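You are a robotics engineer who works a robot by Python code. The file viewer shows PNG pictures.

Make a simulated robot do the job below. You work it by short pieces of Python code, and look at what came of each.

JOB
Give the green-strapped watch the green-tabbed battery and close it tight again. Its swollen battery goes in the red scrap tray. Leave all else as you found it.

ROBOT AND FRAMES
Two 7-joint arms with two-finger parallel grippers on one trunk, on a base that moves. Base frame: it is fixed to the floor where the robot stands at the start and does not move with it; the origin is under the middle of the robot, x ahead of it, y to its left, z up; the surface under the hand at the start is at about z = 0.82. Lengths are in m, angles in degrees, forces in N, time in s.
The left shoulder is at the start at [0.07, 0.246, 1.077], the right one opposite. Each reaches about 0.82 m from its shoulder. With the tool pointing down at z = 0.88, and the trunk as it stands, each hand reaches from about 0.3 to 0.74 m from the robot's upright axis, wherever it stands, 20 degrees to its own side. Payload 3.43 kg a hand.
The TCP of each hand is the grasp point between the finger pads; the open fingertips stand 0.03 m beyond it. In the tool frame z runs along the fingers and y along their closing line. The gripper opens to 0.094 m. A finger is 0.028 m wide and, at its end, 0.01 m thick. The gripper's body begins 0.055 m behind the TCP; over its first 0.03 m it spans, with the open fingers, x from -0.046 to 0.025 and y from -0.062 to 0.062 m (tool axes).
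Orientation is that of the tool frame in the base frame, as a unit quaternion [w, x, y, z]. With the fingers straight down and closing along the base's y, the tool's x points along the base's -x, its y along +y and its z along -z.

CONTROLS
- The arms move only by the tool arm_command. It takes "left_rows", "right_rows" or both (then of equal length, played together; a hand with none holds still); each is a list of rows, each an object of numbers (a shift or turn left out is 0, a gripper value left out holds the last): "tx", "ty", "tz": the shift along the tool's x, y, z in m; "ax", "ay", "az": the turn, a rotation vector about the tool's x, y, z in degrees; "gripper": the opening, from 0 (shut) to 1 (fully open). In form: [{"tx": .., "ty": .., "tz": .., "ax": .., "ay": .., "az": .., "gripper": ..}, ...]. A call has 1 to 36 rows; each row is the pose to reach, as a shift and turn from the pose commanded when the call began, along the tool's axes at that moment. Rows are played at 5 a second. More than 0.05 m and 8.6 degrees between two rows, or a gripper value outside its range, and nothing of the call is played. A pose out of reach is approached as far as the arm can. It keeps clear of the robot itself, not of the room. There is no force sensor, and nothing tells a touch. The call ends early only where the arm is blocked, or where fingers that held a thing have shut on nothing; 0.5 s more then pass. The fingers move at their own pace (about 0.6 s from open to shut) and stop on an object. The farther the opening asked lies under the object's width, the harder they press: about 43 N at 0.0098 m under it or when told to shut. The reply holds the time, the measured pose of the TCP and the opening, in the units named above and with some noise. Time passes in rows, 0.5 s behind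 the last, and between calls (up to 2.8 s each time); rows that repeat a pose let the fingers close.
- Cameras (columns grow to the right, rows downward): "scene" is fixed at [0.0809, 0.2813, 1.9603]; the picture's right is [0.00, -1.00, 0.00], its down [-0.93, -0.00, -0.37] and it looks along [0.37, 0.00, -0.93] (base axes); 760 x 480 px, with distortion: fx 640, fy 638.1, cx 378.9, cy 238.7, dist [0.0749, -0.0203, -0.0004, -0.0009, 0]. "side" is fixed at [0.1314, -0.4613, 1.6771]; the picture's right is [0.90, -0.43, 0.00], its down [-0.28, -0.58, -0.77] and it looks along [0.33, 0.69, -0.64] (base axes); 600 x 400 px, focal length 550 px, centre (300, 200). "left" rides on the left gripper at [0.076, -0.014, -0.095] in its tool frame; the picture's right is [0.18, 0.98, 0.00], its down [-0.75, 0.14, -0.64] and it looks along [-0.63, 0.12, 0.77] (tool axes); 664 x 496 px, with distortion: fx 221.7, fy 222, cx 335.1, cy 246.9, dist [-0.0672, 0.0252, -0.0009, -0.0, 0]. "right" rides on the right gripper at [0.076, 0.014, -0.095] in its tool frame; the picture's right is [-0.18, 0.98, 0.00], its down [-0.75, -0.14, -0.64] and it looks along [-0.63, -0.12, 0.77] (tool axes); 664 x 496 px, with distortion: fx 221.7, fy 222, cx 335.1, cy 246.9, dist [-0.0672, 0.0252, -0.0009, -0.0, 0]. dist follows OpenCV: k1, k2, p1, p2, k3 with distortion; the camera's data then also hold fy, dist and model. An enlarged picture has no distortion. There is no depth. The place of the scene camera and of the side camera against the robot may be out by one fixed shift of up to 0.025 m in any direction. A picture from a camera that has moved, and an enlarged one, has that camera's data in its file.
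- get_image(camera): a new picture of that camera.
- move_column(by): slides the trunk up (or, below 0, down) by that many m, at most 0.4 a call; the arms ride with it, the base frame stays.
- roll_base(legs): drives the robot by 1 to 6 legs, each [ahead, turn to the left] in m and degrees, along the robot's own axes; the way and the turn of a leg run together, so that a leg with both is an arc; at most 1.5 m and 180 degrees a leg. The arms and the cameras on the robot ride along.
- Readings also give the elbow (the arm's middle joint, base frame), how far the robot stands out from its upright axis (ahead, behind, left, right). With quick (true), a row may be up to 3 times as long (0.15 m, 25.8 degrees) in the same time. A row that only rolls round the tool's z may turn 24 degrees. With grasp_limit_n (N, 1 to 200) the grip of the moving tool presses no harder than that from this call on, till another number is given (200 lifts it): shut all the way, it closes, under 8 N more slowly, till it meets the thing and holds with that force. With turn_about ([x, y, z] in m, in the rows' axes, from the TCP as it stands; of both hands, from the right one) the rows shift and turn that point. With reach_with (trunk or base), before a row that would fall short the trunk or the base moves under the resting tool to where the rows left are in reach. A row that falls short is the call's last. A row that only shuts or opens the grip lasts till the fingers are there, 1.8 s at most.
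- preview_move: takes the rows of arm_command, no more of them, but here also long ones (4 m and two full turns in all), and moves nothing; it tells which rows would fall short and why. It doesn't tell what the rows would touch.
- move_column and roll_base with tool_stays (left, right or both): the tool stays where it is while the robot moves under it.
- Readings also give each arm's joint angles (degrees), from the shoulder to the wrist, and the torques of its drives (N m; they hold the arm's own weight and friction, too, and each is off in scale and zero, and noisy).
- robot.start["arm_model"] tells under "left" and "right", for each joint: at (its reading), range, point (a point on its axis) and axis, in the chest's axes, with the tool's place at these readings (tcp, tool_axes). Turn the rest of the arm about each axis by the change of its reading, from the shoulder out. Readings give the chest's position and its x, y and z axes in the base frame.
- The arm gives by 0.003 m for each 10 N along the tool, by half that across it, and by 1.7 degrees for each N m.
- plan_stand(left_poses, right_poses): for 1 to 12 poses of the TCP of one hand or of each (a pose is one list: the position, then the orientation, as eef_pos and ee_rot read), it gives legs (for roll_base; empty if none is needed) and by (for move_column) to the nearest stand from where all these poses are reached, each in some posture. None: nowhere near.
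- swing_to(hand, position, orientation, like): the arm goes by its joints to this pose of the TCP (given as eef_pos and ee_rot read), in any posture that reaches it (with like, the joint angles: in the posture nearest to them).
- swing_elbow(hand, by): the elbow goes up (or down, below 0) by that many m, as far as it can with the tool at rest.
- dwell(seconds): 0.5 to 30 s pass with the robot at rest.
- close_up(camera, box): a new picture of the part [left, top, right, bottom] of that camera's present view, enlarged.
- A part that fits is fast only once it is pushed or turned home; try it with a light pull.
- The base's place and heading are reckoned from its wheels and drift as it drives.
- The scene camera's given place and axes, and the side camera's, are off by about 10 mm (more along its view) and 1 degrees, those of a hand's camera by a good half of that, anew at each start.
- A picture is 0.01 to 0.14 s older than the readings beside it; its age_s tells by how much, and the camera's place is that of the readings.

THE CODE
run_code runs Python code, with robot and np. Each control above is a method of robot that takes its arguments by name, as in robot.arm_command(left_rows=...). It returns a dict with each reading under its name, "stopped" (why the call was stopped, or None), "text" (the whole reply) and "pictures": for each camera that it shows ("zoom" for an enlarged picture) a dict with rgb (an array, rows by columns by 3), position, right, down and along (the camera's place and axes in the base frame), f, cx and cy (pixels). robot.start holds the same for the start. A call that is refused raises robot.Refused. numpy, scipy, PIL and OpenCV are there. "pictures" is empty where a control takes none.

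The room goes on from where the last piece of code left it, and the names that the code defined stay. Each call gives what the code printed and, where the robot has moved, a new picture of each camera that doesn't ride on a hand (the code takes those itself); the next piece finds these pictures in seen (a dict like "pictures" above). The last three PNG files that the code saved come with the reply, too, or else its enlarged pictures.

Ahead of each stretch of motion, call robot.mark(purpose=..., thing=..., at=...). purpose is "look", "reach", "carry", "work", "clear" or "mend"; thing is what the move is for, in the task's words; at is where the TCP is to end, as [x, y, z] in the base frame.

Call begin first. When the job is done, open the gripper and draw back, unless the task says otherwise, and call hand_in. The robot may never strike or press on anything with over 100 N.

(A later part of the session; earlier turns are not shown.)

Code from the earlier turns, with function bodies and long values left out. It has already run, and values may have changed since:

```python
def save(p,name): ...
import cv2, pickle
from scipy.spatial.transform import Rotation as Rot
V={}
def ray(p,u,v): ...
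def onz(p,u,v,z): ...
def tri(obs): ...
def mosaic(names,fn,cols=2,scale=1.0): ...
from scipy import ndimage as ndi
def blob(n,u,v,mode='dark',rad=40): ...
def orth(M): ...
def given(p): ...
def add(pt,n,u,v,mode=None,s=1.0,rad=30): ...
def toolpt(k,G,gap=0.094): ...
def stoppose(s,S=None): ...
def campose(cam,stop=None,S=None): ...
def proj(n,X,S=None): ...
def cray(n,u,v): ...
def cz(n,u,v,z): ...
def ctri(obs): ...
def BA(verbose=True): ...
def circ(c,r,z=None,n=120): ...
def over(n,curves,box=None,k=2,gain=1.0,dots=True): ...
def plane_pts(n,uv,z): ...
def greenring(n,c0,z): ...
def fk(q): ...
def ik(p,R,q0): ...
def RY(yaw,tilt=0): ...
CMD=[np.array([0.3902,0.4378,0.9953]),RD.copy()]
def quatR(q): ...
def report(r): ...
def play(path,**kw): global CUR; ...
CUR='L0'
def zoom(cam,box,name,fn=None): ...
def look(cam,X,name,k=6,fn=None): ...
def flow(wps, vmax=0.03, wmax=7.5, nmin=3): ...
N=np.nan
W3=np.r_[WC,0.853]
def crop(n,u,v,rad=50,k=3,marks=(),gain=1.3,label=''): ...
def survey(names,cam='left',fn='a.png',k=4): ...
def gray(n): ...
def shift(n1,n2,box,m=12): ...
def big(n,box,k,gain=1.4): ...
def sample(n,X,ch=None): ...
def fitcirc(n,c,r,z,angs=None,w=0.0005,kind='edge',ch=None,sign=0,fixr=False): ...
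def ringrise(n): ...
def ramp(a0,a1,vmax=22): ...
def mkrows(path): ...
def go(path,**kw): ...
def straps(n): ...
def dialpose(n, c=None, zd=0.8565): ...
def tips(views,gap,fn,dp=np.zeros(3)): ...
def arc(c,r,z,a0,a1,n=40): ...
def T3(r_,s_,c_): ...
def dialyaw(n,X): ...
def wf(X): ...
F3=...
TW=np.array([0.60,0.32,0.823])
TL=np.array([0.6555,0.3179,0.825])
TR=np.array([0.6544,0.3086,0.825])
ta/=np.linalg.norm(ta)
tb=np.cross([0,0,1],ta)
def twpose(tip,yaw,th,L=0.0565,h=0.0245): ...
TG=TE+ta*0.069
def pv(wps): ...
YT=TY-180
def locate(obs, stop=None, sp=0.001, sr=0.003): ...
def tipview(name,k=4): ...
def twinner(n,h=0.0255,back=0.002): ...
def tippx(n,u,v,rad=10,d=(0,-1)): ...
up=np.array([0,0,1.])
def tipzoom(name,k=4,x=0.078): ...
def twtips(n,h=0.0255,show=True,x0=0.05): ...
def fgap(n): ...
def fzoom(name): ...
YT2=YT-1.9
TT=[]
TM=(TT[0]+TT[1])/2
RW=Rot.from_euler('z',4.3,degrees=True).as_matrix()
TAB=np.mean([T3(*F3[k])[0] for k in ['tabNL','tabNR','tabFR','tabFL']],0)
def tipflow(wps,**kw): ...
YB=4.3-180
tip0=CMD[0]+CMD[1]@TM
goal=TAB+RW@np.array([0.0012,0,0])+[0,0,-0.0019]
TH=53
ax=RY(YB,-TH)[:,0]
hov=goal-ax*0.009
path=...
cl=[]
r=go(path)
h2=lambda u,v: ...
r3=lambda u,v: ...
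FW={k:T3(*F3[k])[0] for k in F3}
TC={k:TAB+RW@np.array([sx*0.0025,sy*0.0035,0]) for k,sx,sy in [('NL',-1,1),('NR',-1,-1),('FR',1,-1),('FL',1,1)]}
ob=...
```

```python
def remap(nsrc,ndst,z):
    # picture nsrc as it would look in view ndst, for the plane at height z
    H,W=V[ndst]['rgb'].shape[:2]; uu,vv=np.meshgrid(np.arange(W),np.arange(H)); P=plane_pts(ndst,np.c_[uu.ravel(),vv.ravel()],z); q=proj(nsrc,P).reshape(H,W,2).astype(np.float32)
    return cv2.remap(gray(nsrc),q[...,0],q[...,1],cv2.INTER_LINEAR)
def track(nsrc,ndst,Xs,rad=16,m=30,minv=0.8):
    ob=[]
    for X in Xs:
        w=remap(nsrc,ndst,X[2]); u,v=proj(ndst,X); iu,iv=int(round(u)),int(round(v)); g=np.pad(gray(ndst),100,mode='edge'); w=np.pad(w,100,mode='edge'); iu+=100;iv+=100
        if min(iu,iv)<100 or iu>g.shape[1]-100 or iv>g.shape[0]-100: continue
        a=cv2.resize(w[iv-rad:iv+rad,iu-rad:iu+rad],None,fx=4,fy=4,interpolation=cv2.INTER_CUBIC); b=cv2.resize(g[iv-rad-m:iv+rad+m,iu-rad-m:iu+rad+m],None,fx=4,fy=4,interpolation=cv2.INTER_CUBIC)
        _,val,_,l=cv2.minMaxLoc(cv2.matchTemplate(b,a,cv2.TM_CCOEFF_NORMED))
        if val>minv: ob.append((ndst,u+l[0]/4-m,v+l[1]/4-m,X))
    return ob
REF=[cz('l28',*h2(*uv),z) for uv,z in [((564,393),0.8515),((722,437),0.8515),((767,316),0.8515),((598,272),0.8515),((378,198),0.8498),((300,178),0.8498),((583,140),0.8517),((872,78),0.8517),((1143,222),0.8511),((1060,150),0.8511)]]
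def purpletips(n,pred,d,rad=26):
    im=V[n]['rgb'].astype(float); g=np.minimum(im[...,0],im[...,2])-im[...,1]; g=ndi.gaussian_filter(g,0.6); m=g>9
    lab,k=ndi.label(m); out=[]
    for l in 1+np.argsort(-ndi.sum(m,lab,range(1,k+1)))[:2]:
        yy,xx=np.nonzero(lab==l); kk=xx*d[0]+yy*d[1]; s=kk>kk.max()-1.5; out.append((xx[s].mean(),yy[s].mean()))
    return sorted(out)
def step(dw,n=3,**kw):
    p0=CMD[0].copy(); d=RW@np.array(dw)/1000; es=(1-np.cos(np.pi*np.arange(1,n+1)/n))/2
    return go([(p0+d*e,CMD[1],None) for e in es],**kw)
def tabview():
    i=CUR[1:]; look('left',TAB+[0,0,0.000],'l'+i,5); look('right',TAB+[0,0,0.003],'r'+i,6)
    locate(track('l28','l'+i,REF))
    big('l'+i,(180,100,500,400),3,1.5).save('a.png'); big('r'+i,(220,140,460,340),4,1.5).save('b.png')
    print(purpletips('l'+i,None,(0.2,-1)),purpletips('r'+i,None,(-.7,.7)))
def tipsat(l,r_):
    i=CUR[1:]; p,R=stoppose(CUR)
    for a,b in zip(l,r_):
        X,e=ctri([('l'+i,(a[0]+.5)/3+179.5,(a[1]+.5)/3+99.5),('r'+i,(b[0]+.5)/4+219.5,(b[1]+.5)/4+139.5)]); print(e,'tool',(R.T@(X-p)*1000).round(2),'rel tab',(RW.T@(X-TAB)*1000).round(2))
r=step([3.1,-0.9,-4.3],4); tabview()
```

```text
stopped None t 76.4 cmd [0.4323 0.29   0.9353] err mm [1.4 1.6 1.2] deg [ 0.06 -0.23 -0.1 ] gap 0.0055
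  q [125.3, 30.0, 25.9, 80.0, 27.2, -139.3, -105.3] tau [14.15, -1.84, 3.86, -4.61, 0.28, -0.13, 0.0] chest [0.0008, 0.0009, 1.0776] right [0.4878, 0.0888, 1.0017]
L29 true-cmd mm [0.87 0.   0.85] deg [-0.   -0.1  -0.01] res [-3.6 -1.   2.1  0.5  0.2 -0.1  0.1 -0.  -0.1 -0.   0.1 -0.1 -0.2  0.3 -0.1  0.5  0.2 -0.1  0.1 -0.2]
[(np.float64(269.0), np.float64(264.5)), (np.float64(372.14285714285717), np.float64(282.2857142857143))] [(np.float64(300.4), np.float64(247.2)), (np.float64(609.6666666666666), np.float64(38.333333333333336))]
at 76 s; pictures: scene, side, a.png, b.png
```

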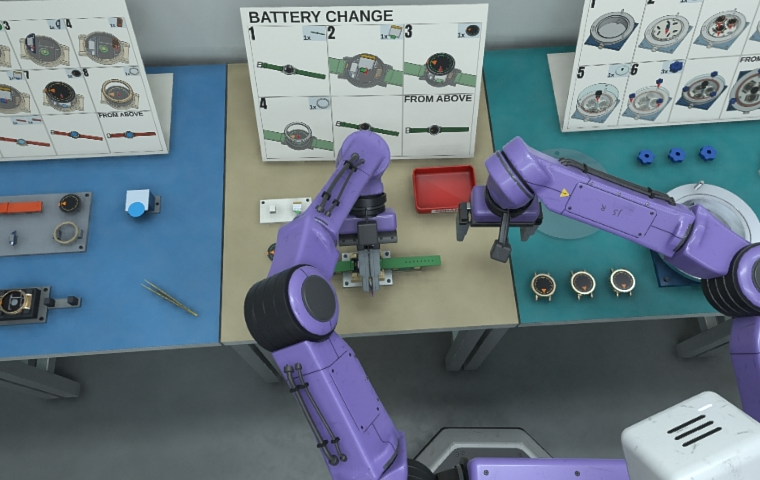

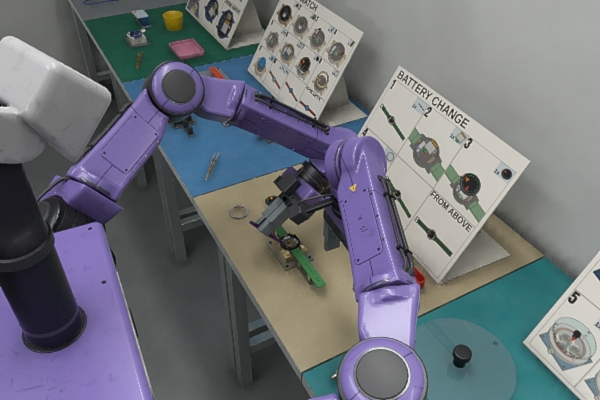

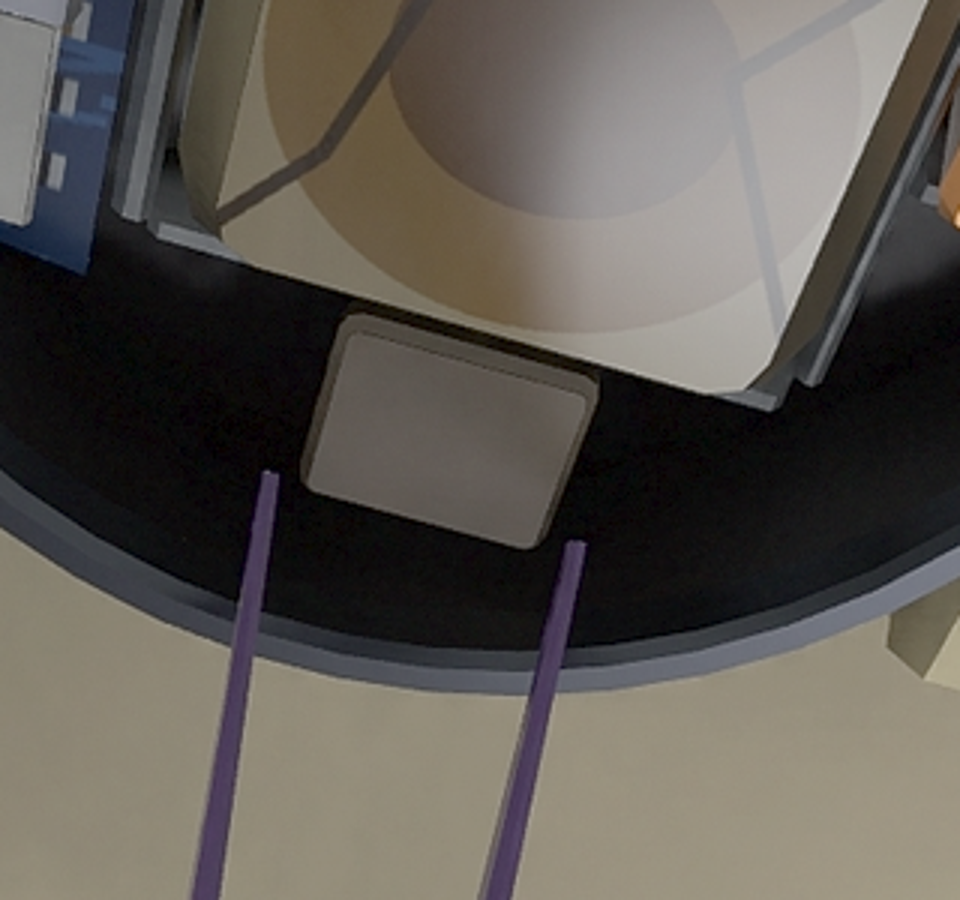

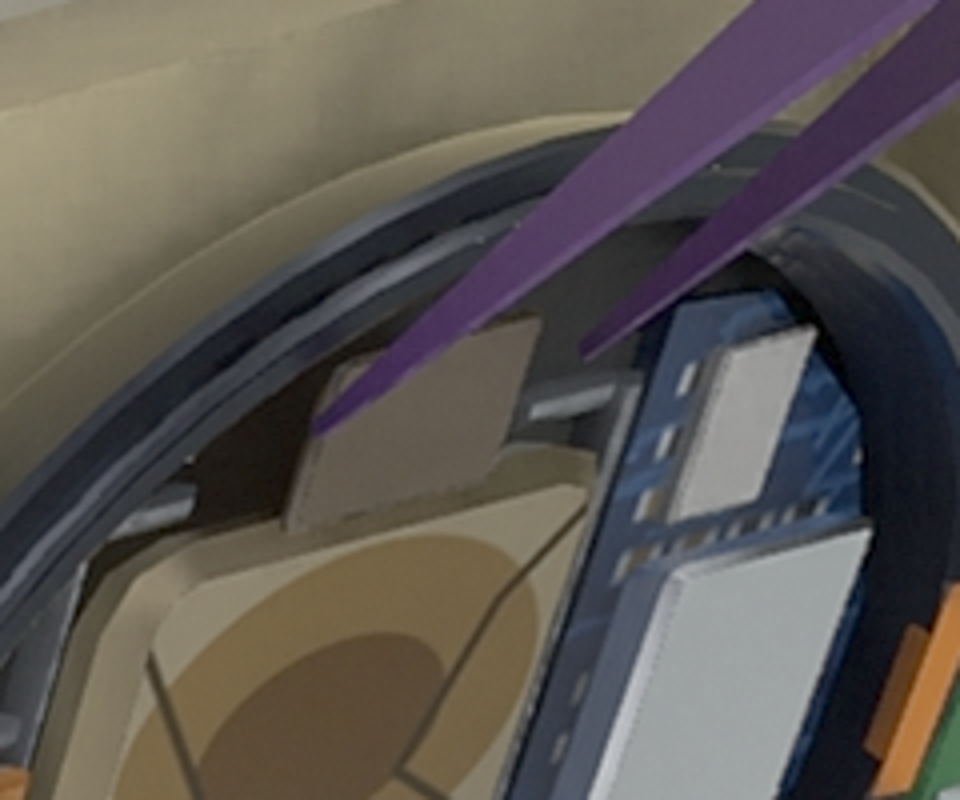

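```python
tipsat([(270,472),(576,542)],[(584,354),(315,431)])
r=step([2.2,-0.12,-2.9],3); tabview()
```

```text
[0.03 0.03] tool [84.16 -6.23 27.22] rel tab [-1.03  4.53  1.11]
[0.06 0.06] tool [84.42  2.44 27.31] rel tab [-0.94 -4.15  0.85]
stopped None t 77.3 cmd [0.4345 0.29   0.9324] err mm [1.1 0.5 0.4] deg [ 0.06 -0.23 -0.1 ] gap 0.0055
  q [124.4, 29.7, 26.0, 79.0, 27.1, -139.4, -105.7] tau [14.65, -1.99, 4.38, -4.41, 0.26, -0.09, 0.08] chest [0.0008, 0.0009, 1.0776] right [0.4878, 0.0888, 1.0016]
L30 true-cmd mm [1.23 0.52 0.43] deg [ 0.03 -0.09 -0.04] res [-4.2 -1.1  0.1 -0.1  0.2 -0.2  0.2  0.3  0.1 -0.  -0.1  0.8  0.5  0.2  0.4 -0. ]
[(np.float64(278.5), np.float64(228.5)), (np.float64(378.2), np.float64(258.6))] [(np.float64(292.25), np.float64(258.0)), (np.float64(566.25), np.float64(79.0))]
at 77 s; pictures: scene, side, a.png, b.png
```

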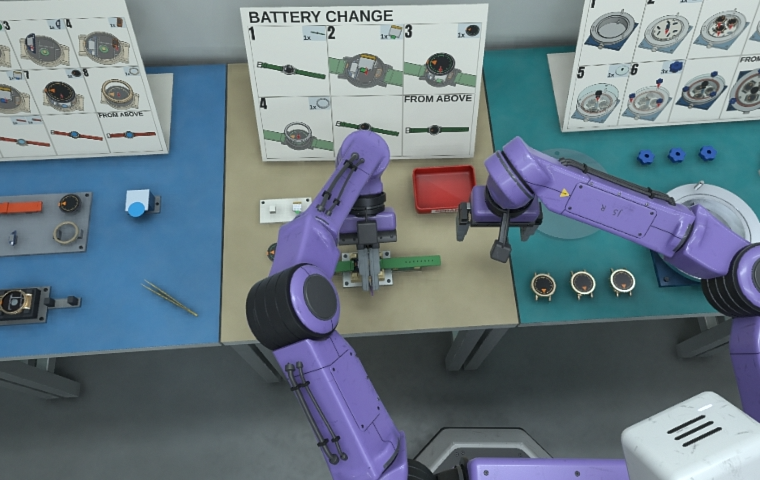

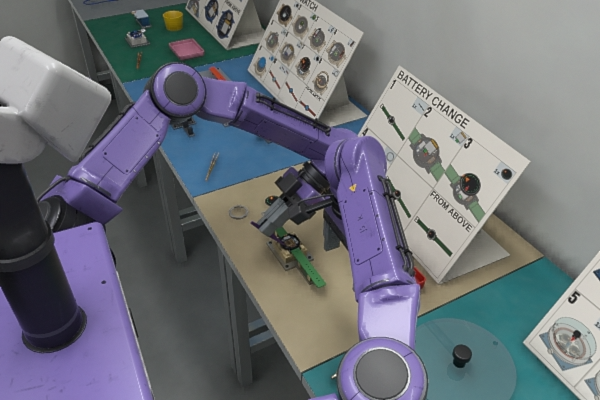

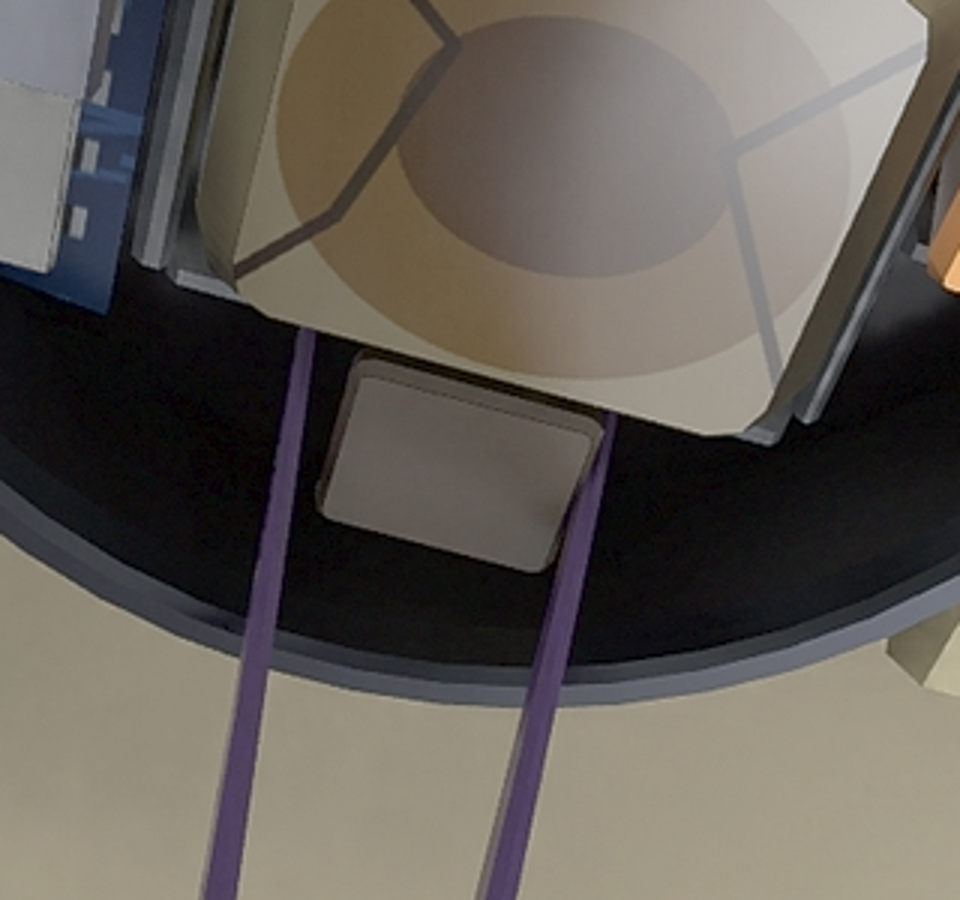

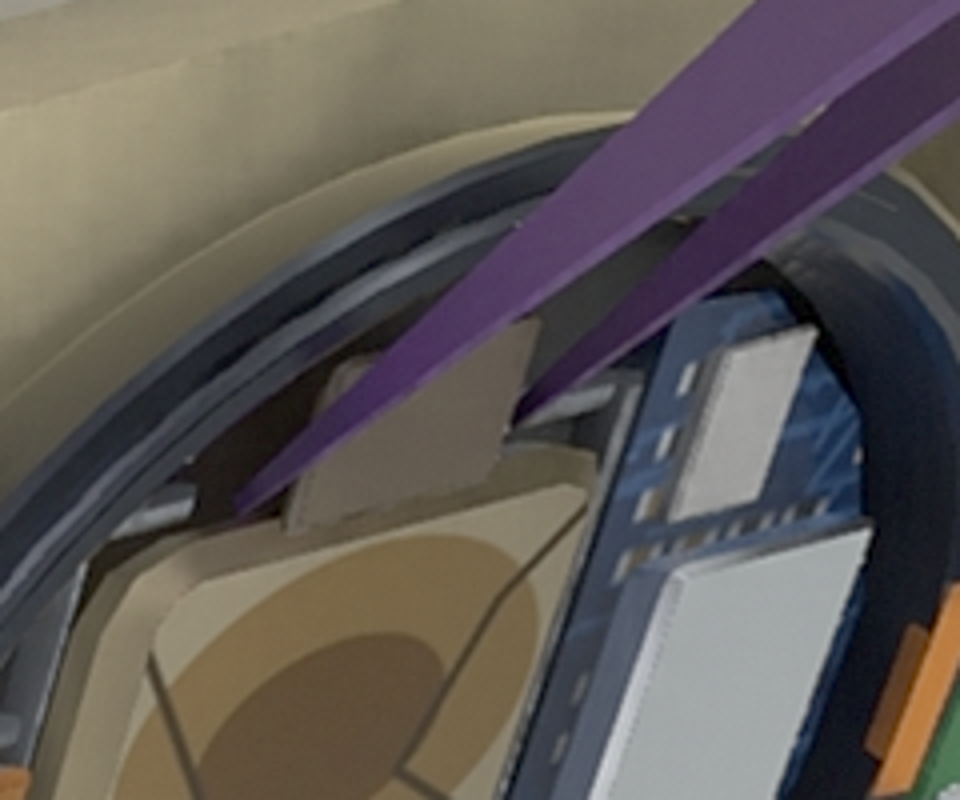

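```python
robot.mark(purpose='work',thing='pinch the swollen battery by its tab',at=CMD[0].tolist())
r=go([(CMD[0].copy(),CMD[1],0.0022)],grasp_limit_n=4); tabview()
```

```text
stopped None t 78.6 cmd [0.4345 0.29   0.9324] err mm [ 0.3  0.5 -0.2] deg [ 0.06 -0.23 -0.1 ] gap 0.0043
  q [124.4, 29.7, 26.1, 79.2, 26.9, -139.1, -105.7] tau [15.13, -1.37, 3.93, -3.97, 0.3, -0.08, 0.01] chest [0.0008, 0.0008, 1.0776] right [0.4878, 0.0888, 1.0016]
L31 true-cmd mm [ 0.79  1.06 -0.19] deg [ 0.03  0.05 -0.04] res [ -0.7  -3.3   1.3  -2.5  -0.5   4.6  -0.3   4.5  -0.3  -5.    1.9 -12.5  -0.2   3.5  -0.3   3.5]
[(np.float64(297.2857142857143), np.float64(245.57142857142858)), (np.float64(381.2857142857143), np.float64(268.57142857142856))] [(np.float64(284.25), np.float64(257.0)), (np.float64(471.8), np.float64(136.6))]
at 79 s; pictures: scene, side, a.png, b.png
```

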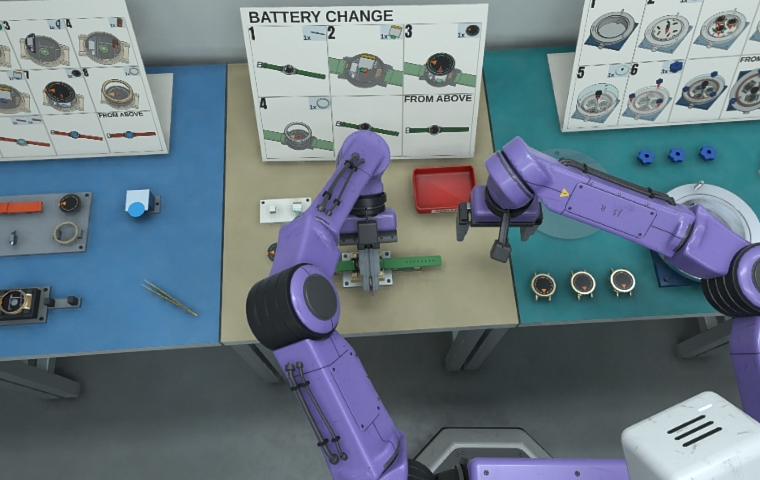

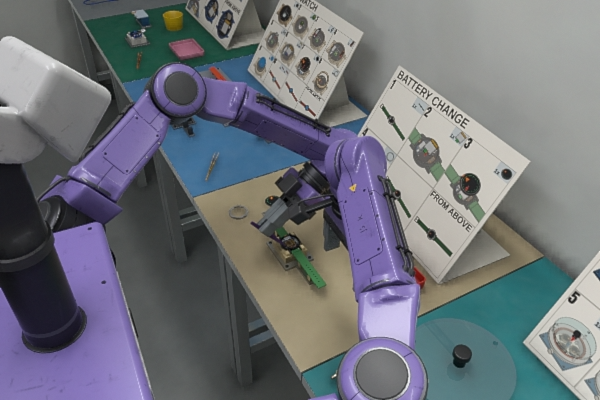

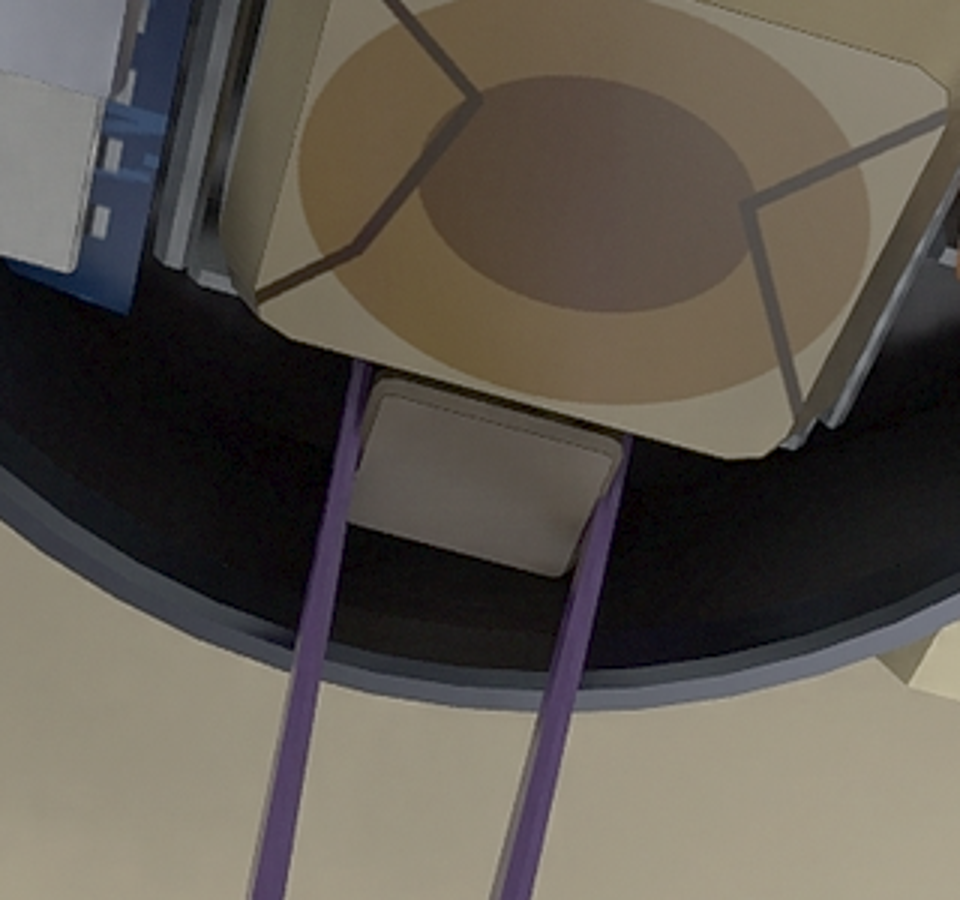

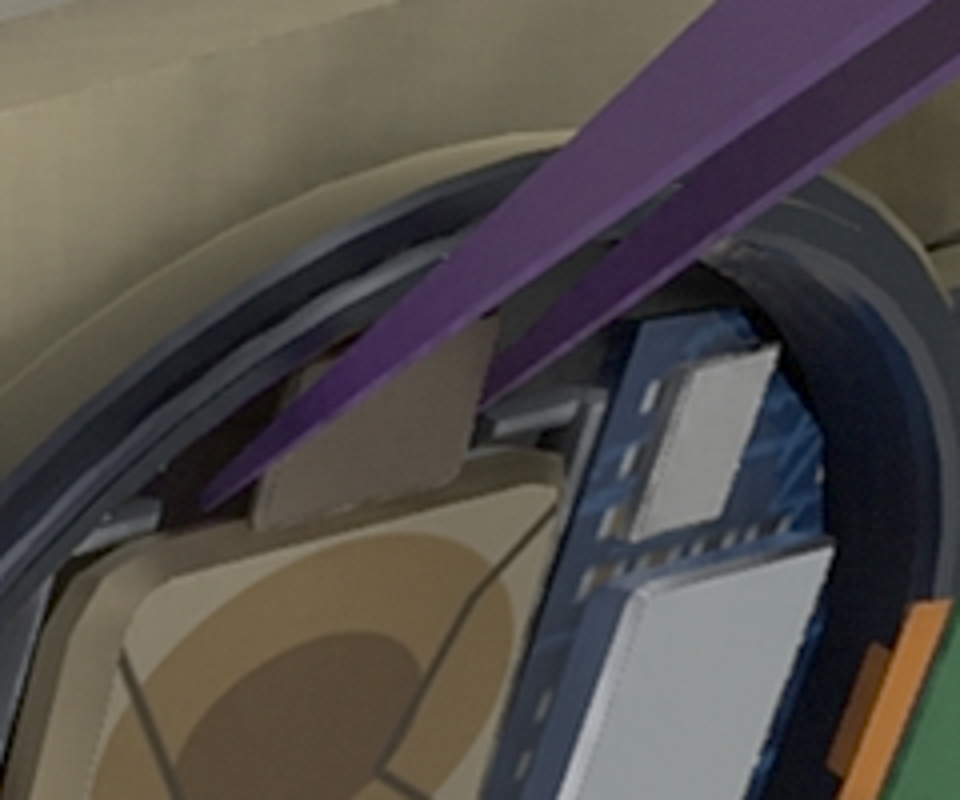

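```python
robot.mark(purpose='carry',thing='swollen battery',at=(CMD[0]+up*0.011).tolist())
r=step([0.3,0,11],7)
look('left',TAB+[0.008,0,0.008],'l32',3); look('right',W3,'r32',6); look('side',W3,'s32',6); look('scene',W3,'c32',6)
mosaic([big('l32',None,1.3,1.4),big('r32',None,1.3,1.4)],'a.png'); mosaic([big('s32',(180,110,400,300),4,1.5),'c32'],'b.png')
```

```text
stopped None t 80.2 cmd [0.4348 0.2901 0.9434] err mm [ 0.5  0.4 -0.6] deg [ 0.06 -0.23 -0.1 ] gap 0.0043
  q [125.9, 29.3, 25.3, 79.1, 29.3, -141.1, -104.6] tau [15.34, -2.44, 3.49, -4.37, 0.45, -0.17, 0.13] chest [0.0008, 0.0009, 1.0776] right [0.4877, 0.0888, 1.0017]
at 80 s; pictures: scene, side, a.png, b.png
```

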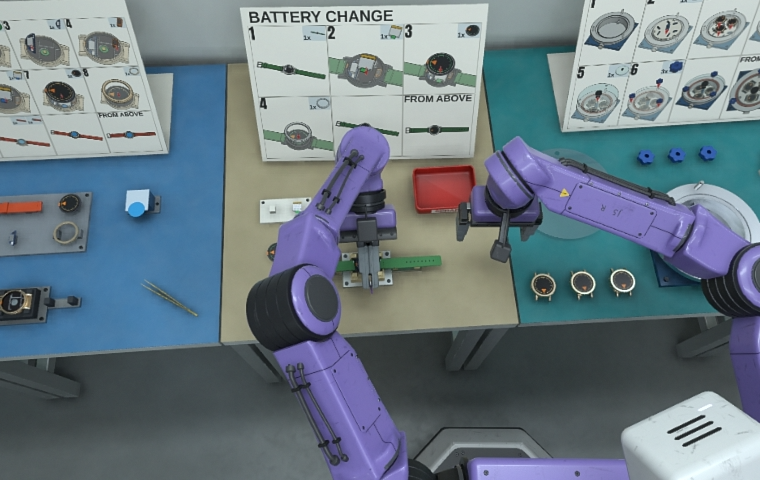

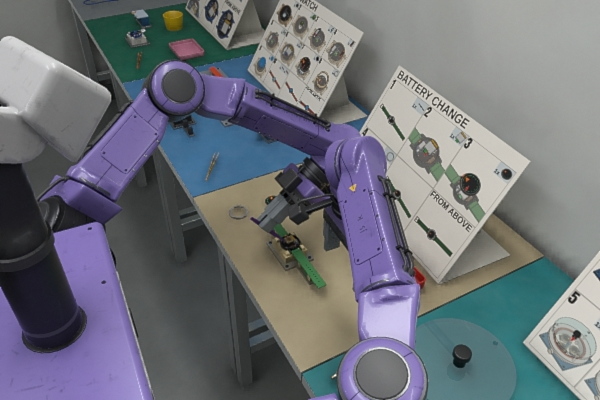

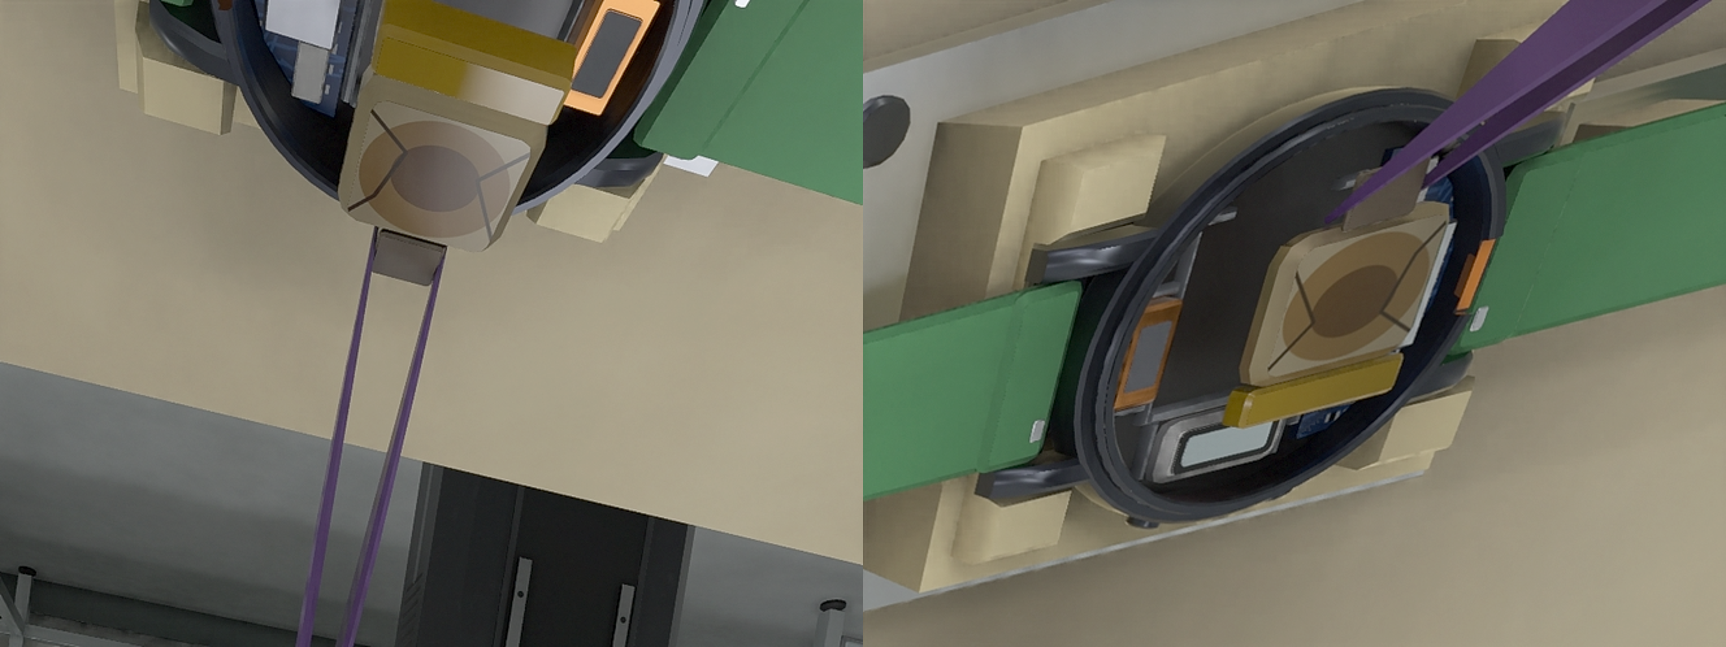

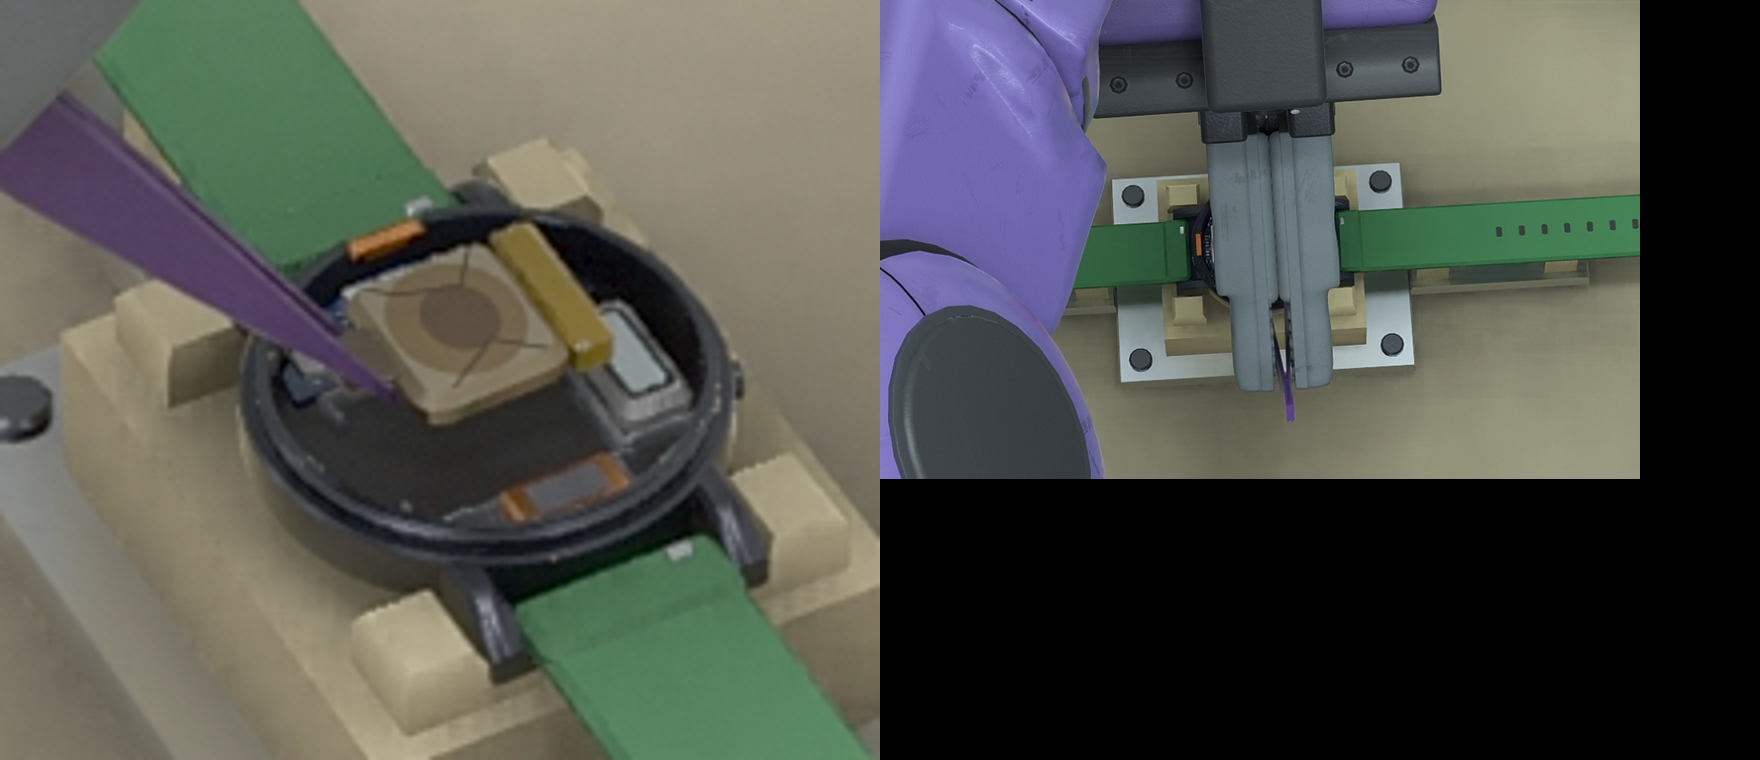

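```python
zoom('scene',[220,0,346,80],'c_card'); zoom('side',[360,45,460,112],'s_card'); mosaic(['c_card','s_card'],'a.png')
p,R=stoppose(CUR)
for nm,a,b in [('ctr',(438,178),(1354,301)),('crNL',(349,209),(1452,222)),('crFR',(529,154),(1268,370)),('tabNL',(373,271),(1426,166))]:
    X,e=ctri([('l32',a[0]/1.3,a[1]/1.3),('r32',(b[0]-863)/1.3,b[1]/1.3)]); print(nm,X,e,(R.T@(X-p)*1000).round(1))
TM=np.array([0.0843,-0.0005,0.0273])
tip1=CMD[0]+CMD[1]@TM; home=(TL+TR)/2+tb*0.0002; home[2]=0.8245
back=tipflow([[*tip1,YB,-TH,N],[0.472,0.295,0.874,YB,-TH+2,N],[0.57,0.305,0.878,YT+5,-22,N],[0.64,0.312,0.852,YT+1,-4,N],[*home[:2],0.833,YT,1,N],[*home,YT,1,N]],vmax=0.018,wmax=5)
print(len(back),back[-1][0],robot.preview_move(left_rows=mkrows(back))['text'])
def corner(c,yaw,tilt): return np.array(c)-RY(yaw,tilt)@np.array([-0.014,0,0.03])
for tl in [15,20,28]:
  for yt in [YT,YT-10]:
    e=back[-1][0]; print(tl,yt,end=': ')
    pv([[*CMD[0],YB,-TH],[*back[8][0],YT+5,-25],[*e,YT,1],[*(e+up*0.02),YT,1],[*corner([0.661,0.312,0.822],YT,tl),YT,tl],[*corner([0.661,0.312,0.86],YT,tl),YT,tl],[*corner([0.632,0.165,0.86],yt,tl),yt,tl],[*corner([0.632,0.165,0.824],yt,tl),yt,tl]])
```

```text
ctr [0.4734 0.2936 0.8633] [0.01 0.01] [87.3 -0.6 17.3]
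crNL [0.4673 0.3006 0.8635] [0.14 0.14] [83.8 -8.  21.6]
crFR [0.4787 0.2869 0.8635] [0.21 0.21] [90.1  6.5 13.3]
tabNL [0.4612 0.2958 0.8633] [0.23 0.23] [80.1 -3.7 26.9]
23 [0.5707 0.3225 0.8503] every row is in reach
15 -186.4763698386822: 1 3 4 5 6 8 9 every row is in reach
15 -196.4763698386822: 1 3 4 5 6 8 9 every row is in reach
20 -186.4763698386822: 1 3 4 5 6 8 9 every row is in reach
20 -196.4763698386822: 1 3 4 5 6 8 9 every row is in reach
28 -186.4763698386822: 1 3 4 5 6 8 9 every row is in reach
28 -196.4763698386822: 1 3 4 5 6 8 9 every row is in reach
at 80 s; pictures: scene, side, a.png
```

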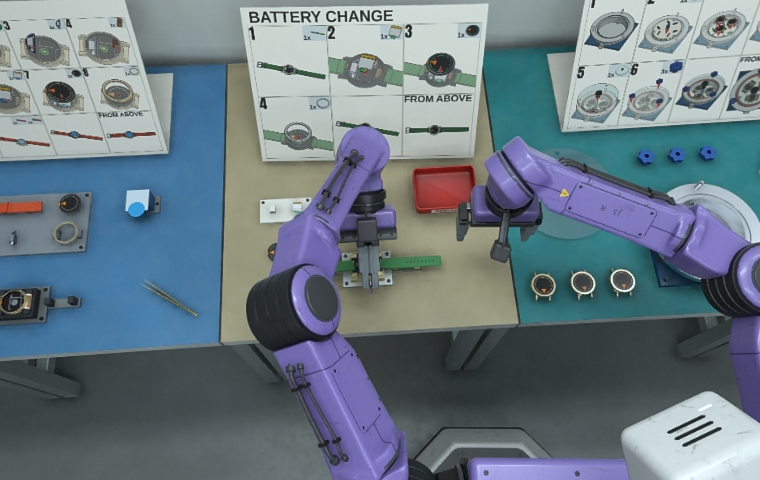

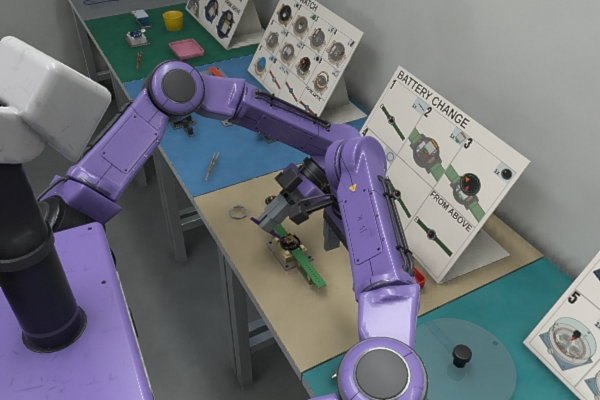

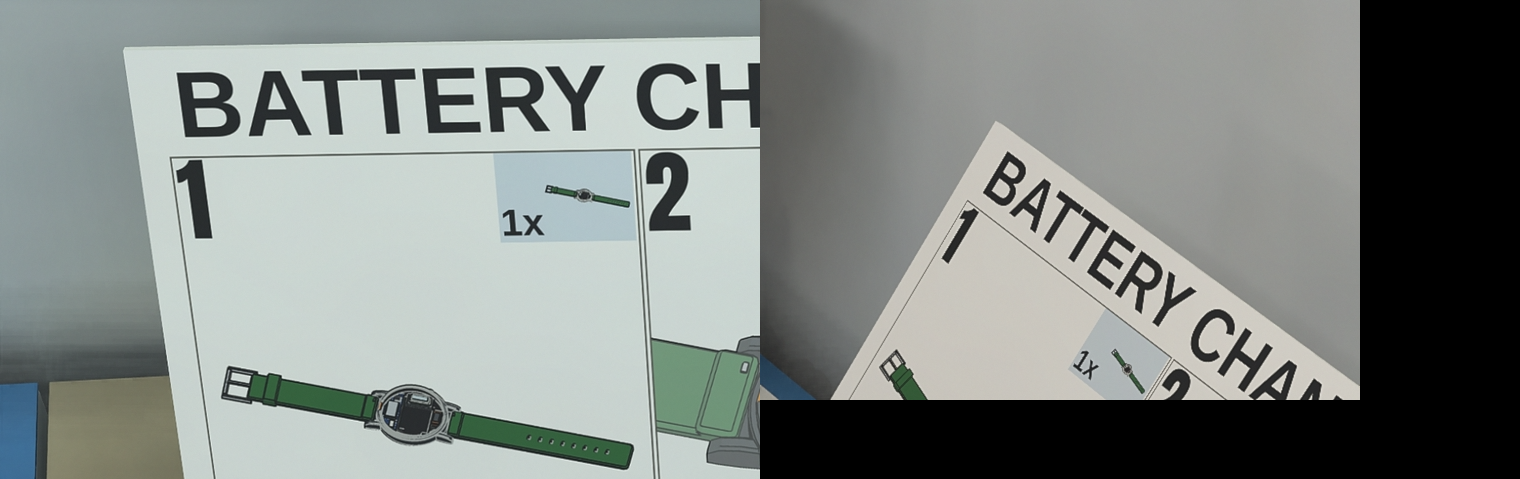

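```python
print('card top',ctri([('c_card',170,157),('s_card',208,201)]))
cl=[]
for p,R,g in back:
    P=p+np.c_[np.linspace(-0.042,0.084,30),np.zeros(30),np.full(30,0.031)]@R.T; m=P[:,0]<0.515
    if m.any(): cl.append(P[m,2].min()-0.8524)
print(np.round(np.array(cl)*1000)); assert min(cl)>0.004
robot.mark(purpose='carry',thing='tweezers with the swollen battery',at=back[-1][0].tolist())
r=go(back)
look('left',home,'l33',3); look('right',TG+[0.02,0,-0.02],'r33',3.5); look('scene',TG+[0.02,0,-0.026],'c33',6); look('side',[0.55,0.325,0.824],'s33',6)
mosaic(['l33','r33','c33','s33'],'a.png'); print(shift('s18t','s33',(240,185,290,220),20))
```

```text
card top (array([0.8383, 0.5003, 1.0577]), array([0.01, 0.01]))
[ 6.  9. 13. 18. 20. 21. 22. 22. 32. 41. 43. 45. 41. 33. 23. 12.]
stopped None t 84.9 cmd [0.5707 0.3225 0.8503] err mm [-0.6  1.9  1.1] deg [ 0.16 -0.16  0.05] gap 0.0043
  q [115.6, 46.4, 46.5, 83.9, -46.4, -80.4, -136.5] tau [14.27, -1.75, 6.16, -2.67, -0.07, 0.09, 0.1] chest [0.0008, 0.001, 1.0773] right [0.4877, 0.089, 1.0017]
(array([0.6, 1. ]), 0.98)
at 85 s; pictures: scene, side, a.png
```

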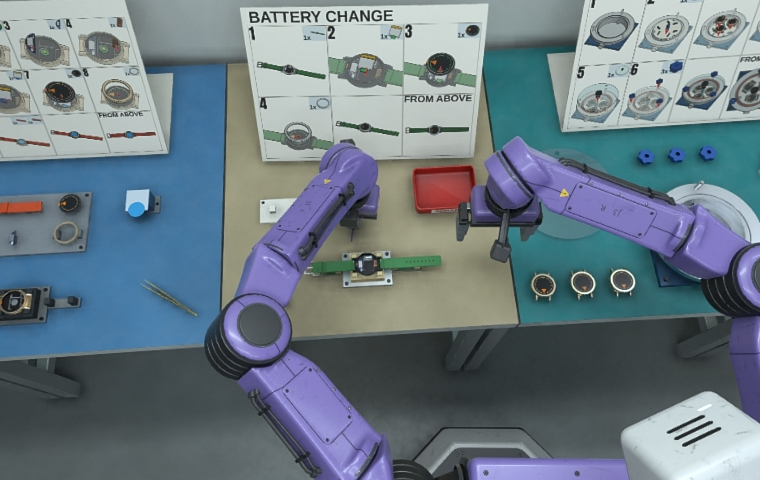

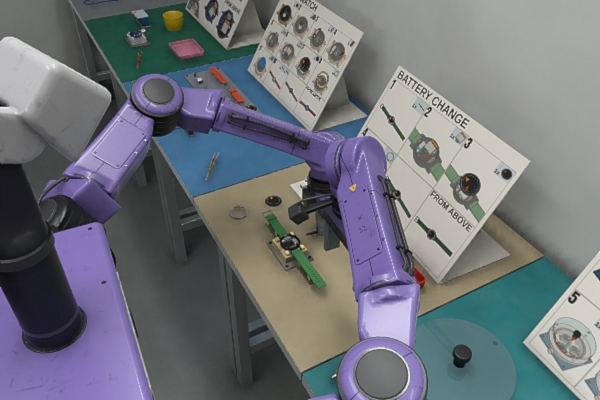

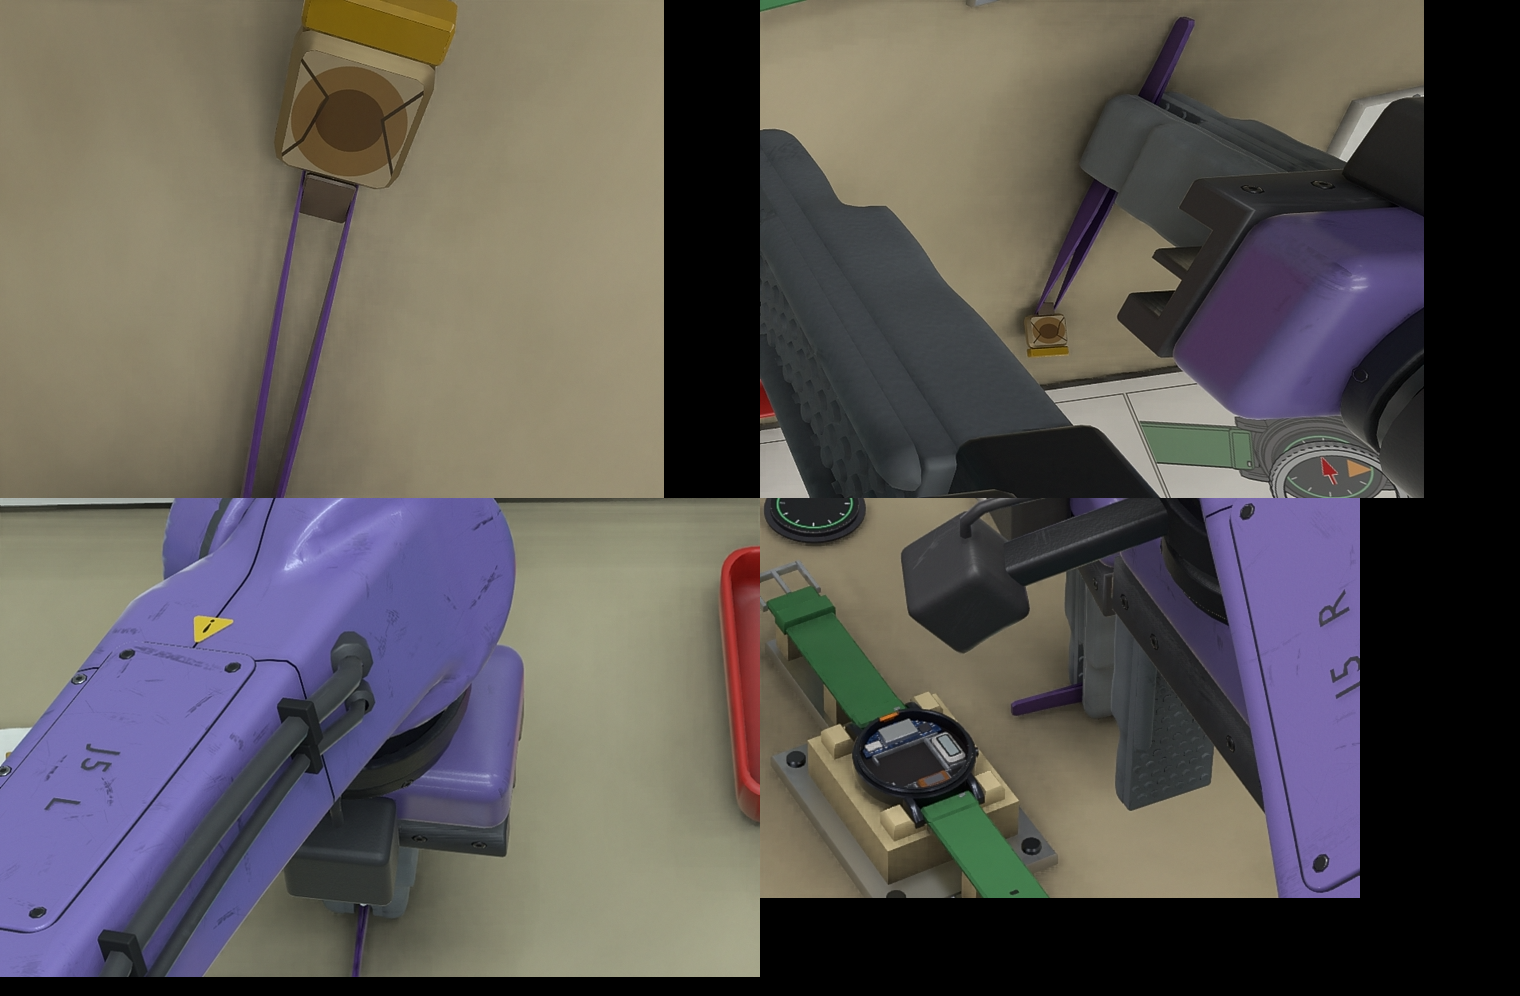

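```python
BT=18
hv=corner([0.660,0.3127,0.838],YT,BT)
robot.mark(purpose='reach',thing='swollen battery',at=corner([0.660,0.3127,0.8205],YT,BT).tolist())
e=CMD[0].copy()
path=[(e,CMD[1],0.028)]+flow([[*e,YT,1,N],[*(e+ta*0.012+up*0.014),YT,3,N],[*(e+ta*0.06+up*0.026),YT,12,N],[*hv,YT,BT,N]],vmax=0.018,wmax=5)
r=go(path)
OB=np.array([0.665,0.312,0.823])
look('left',OB,'l34',3); look('right',OB,'r34',6); look('scene',W3,'c34w',6); look('side',W3,'s34w',6); look('right',W3,'r34w',6); look('right',TW,'r34t',3.5)
mosaic(['l34','r34','r34t','c34w'],'a.png')
```

```text
stopped None t 87.3 cmd [0.664  0.3122 0.8709] err mm [ 0.4 -0.2 -0.3] deg [-0.01  0.02 -0.03] gap 0.0284
  q [111.0, 40.1, 50.4, 71.7, -54.3, -64.1, -144.2] tau [16.67, -1.17, 5.73, -3.17, -0.15, 0.27, 0.13] chest [0.0009, 0.0009, 1.0772] right [0.4879, 0.0888, 1.0016]
at 87 s; pictures: scene, side, a.png
```

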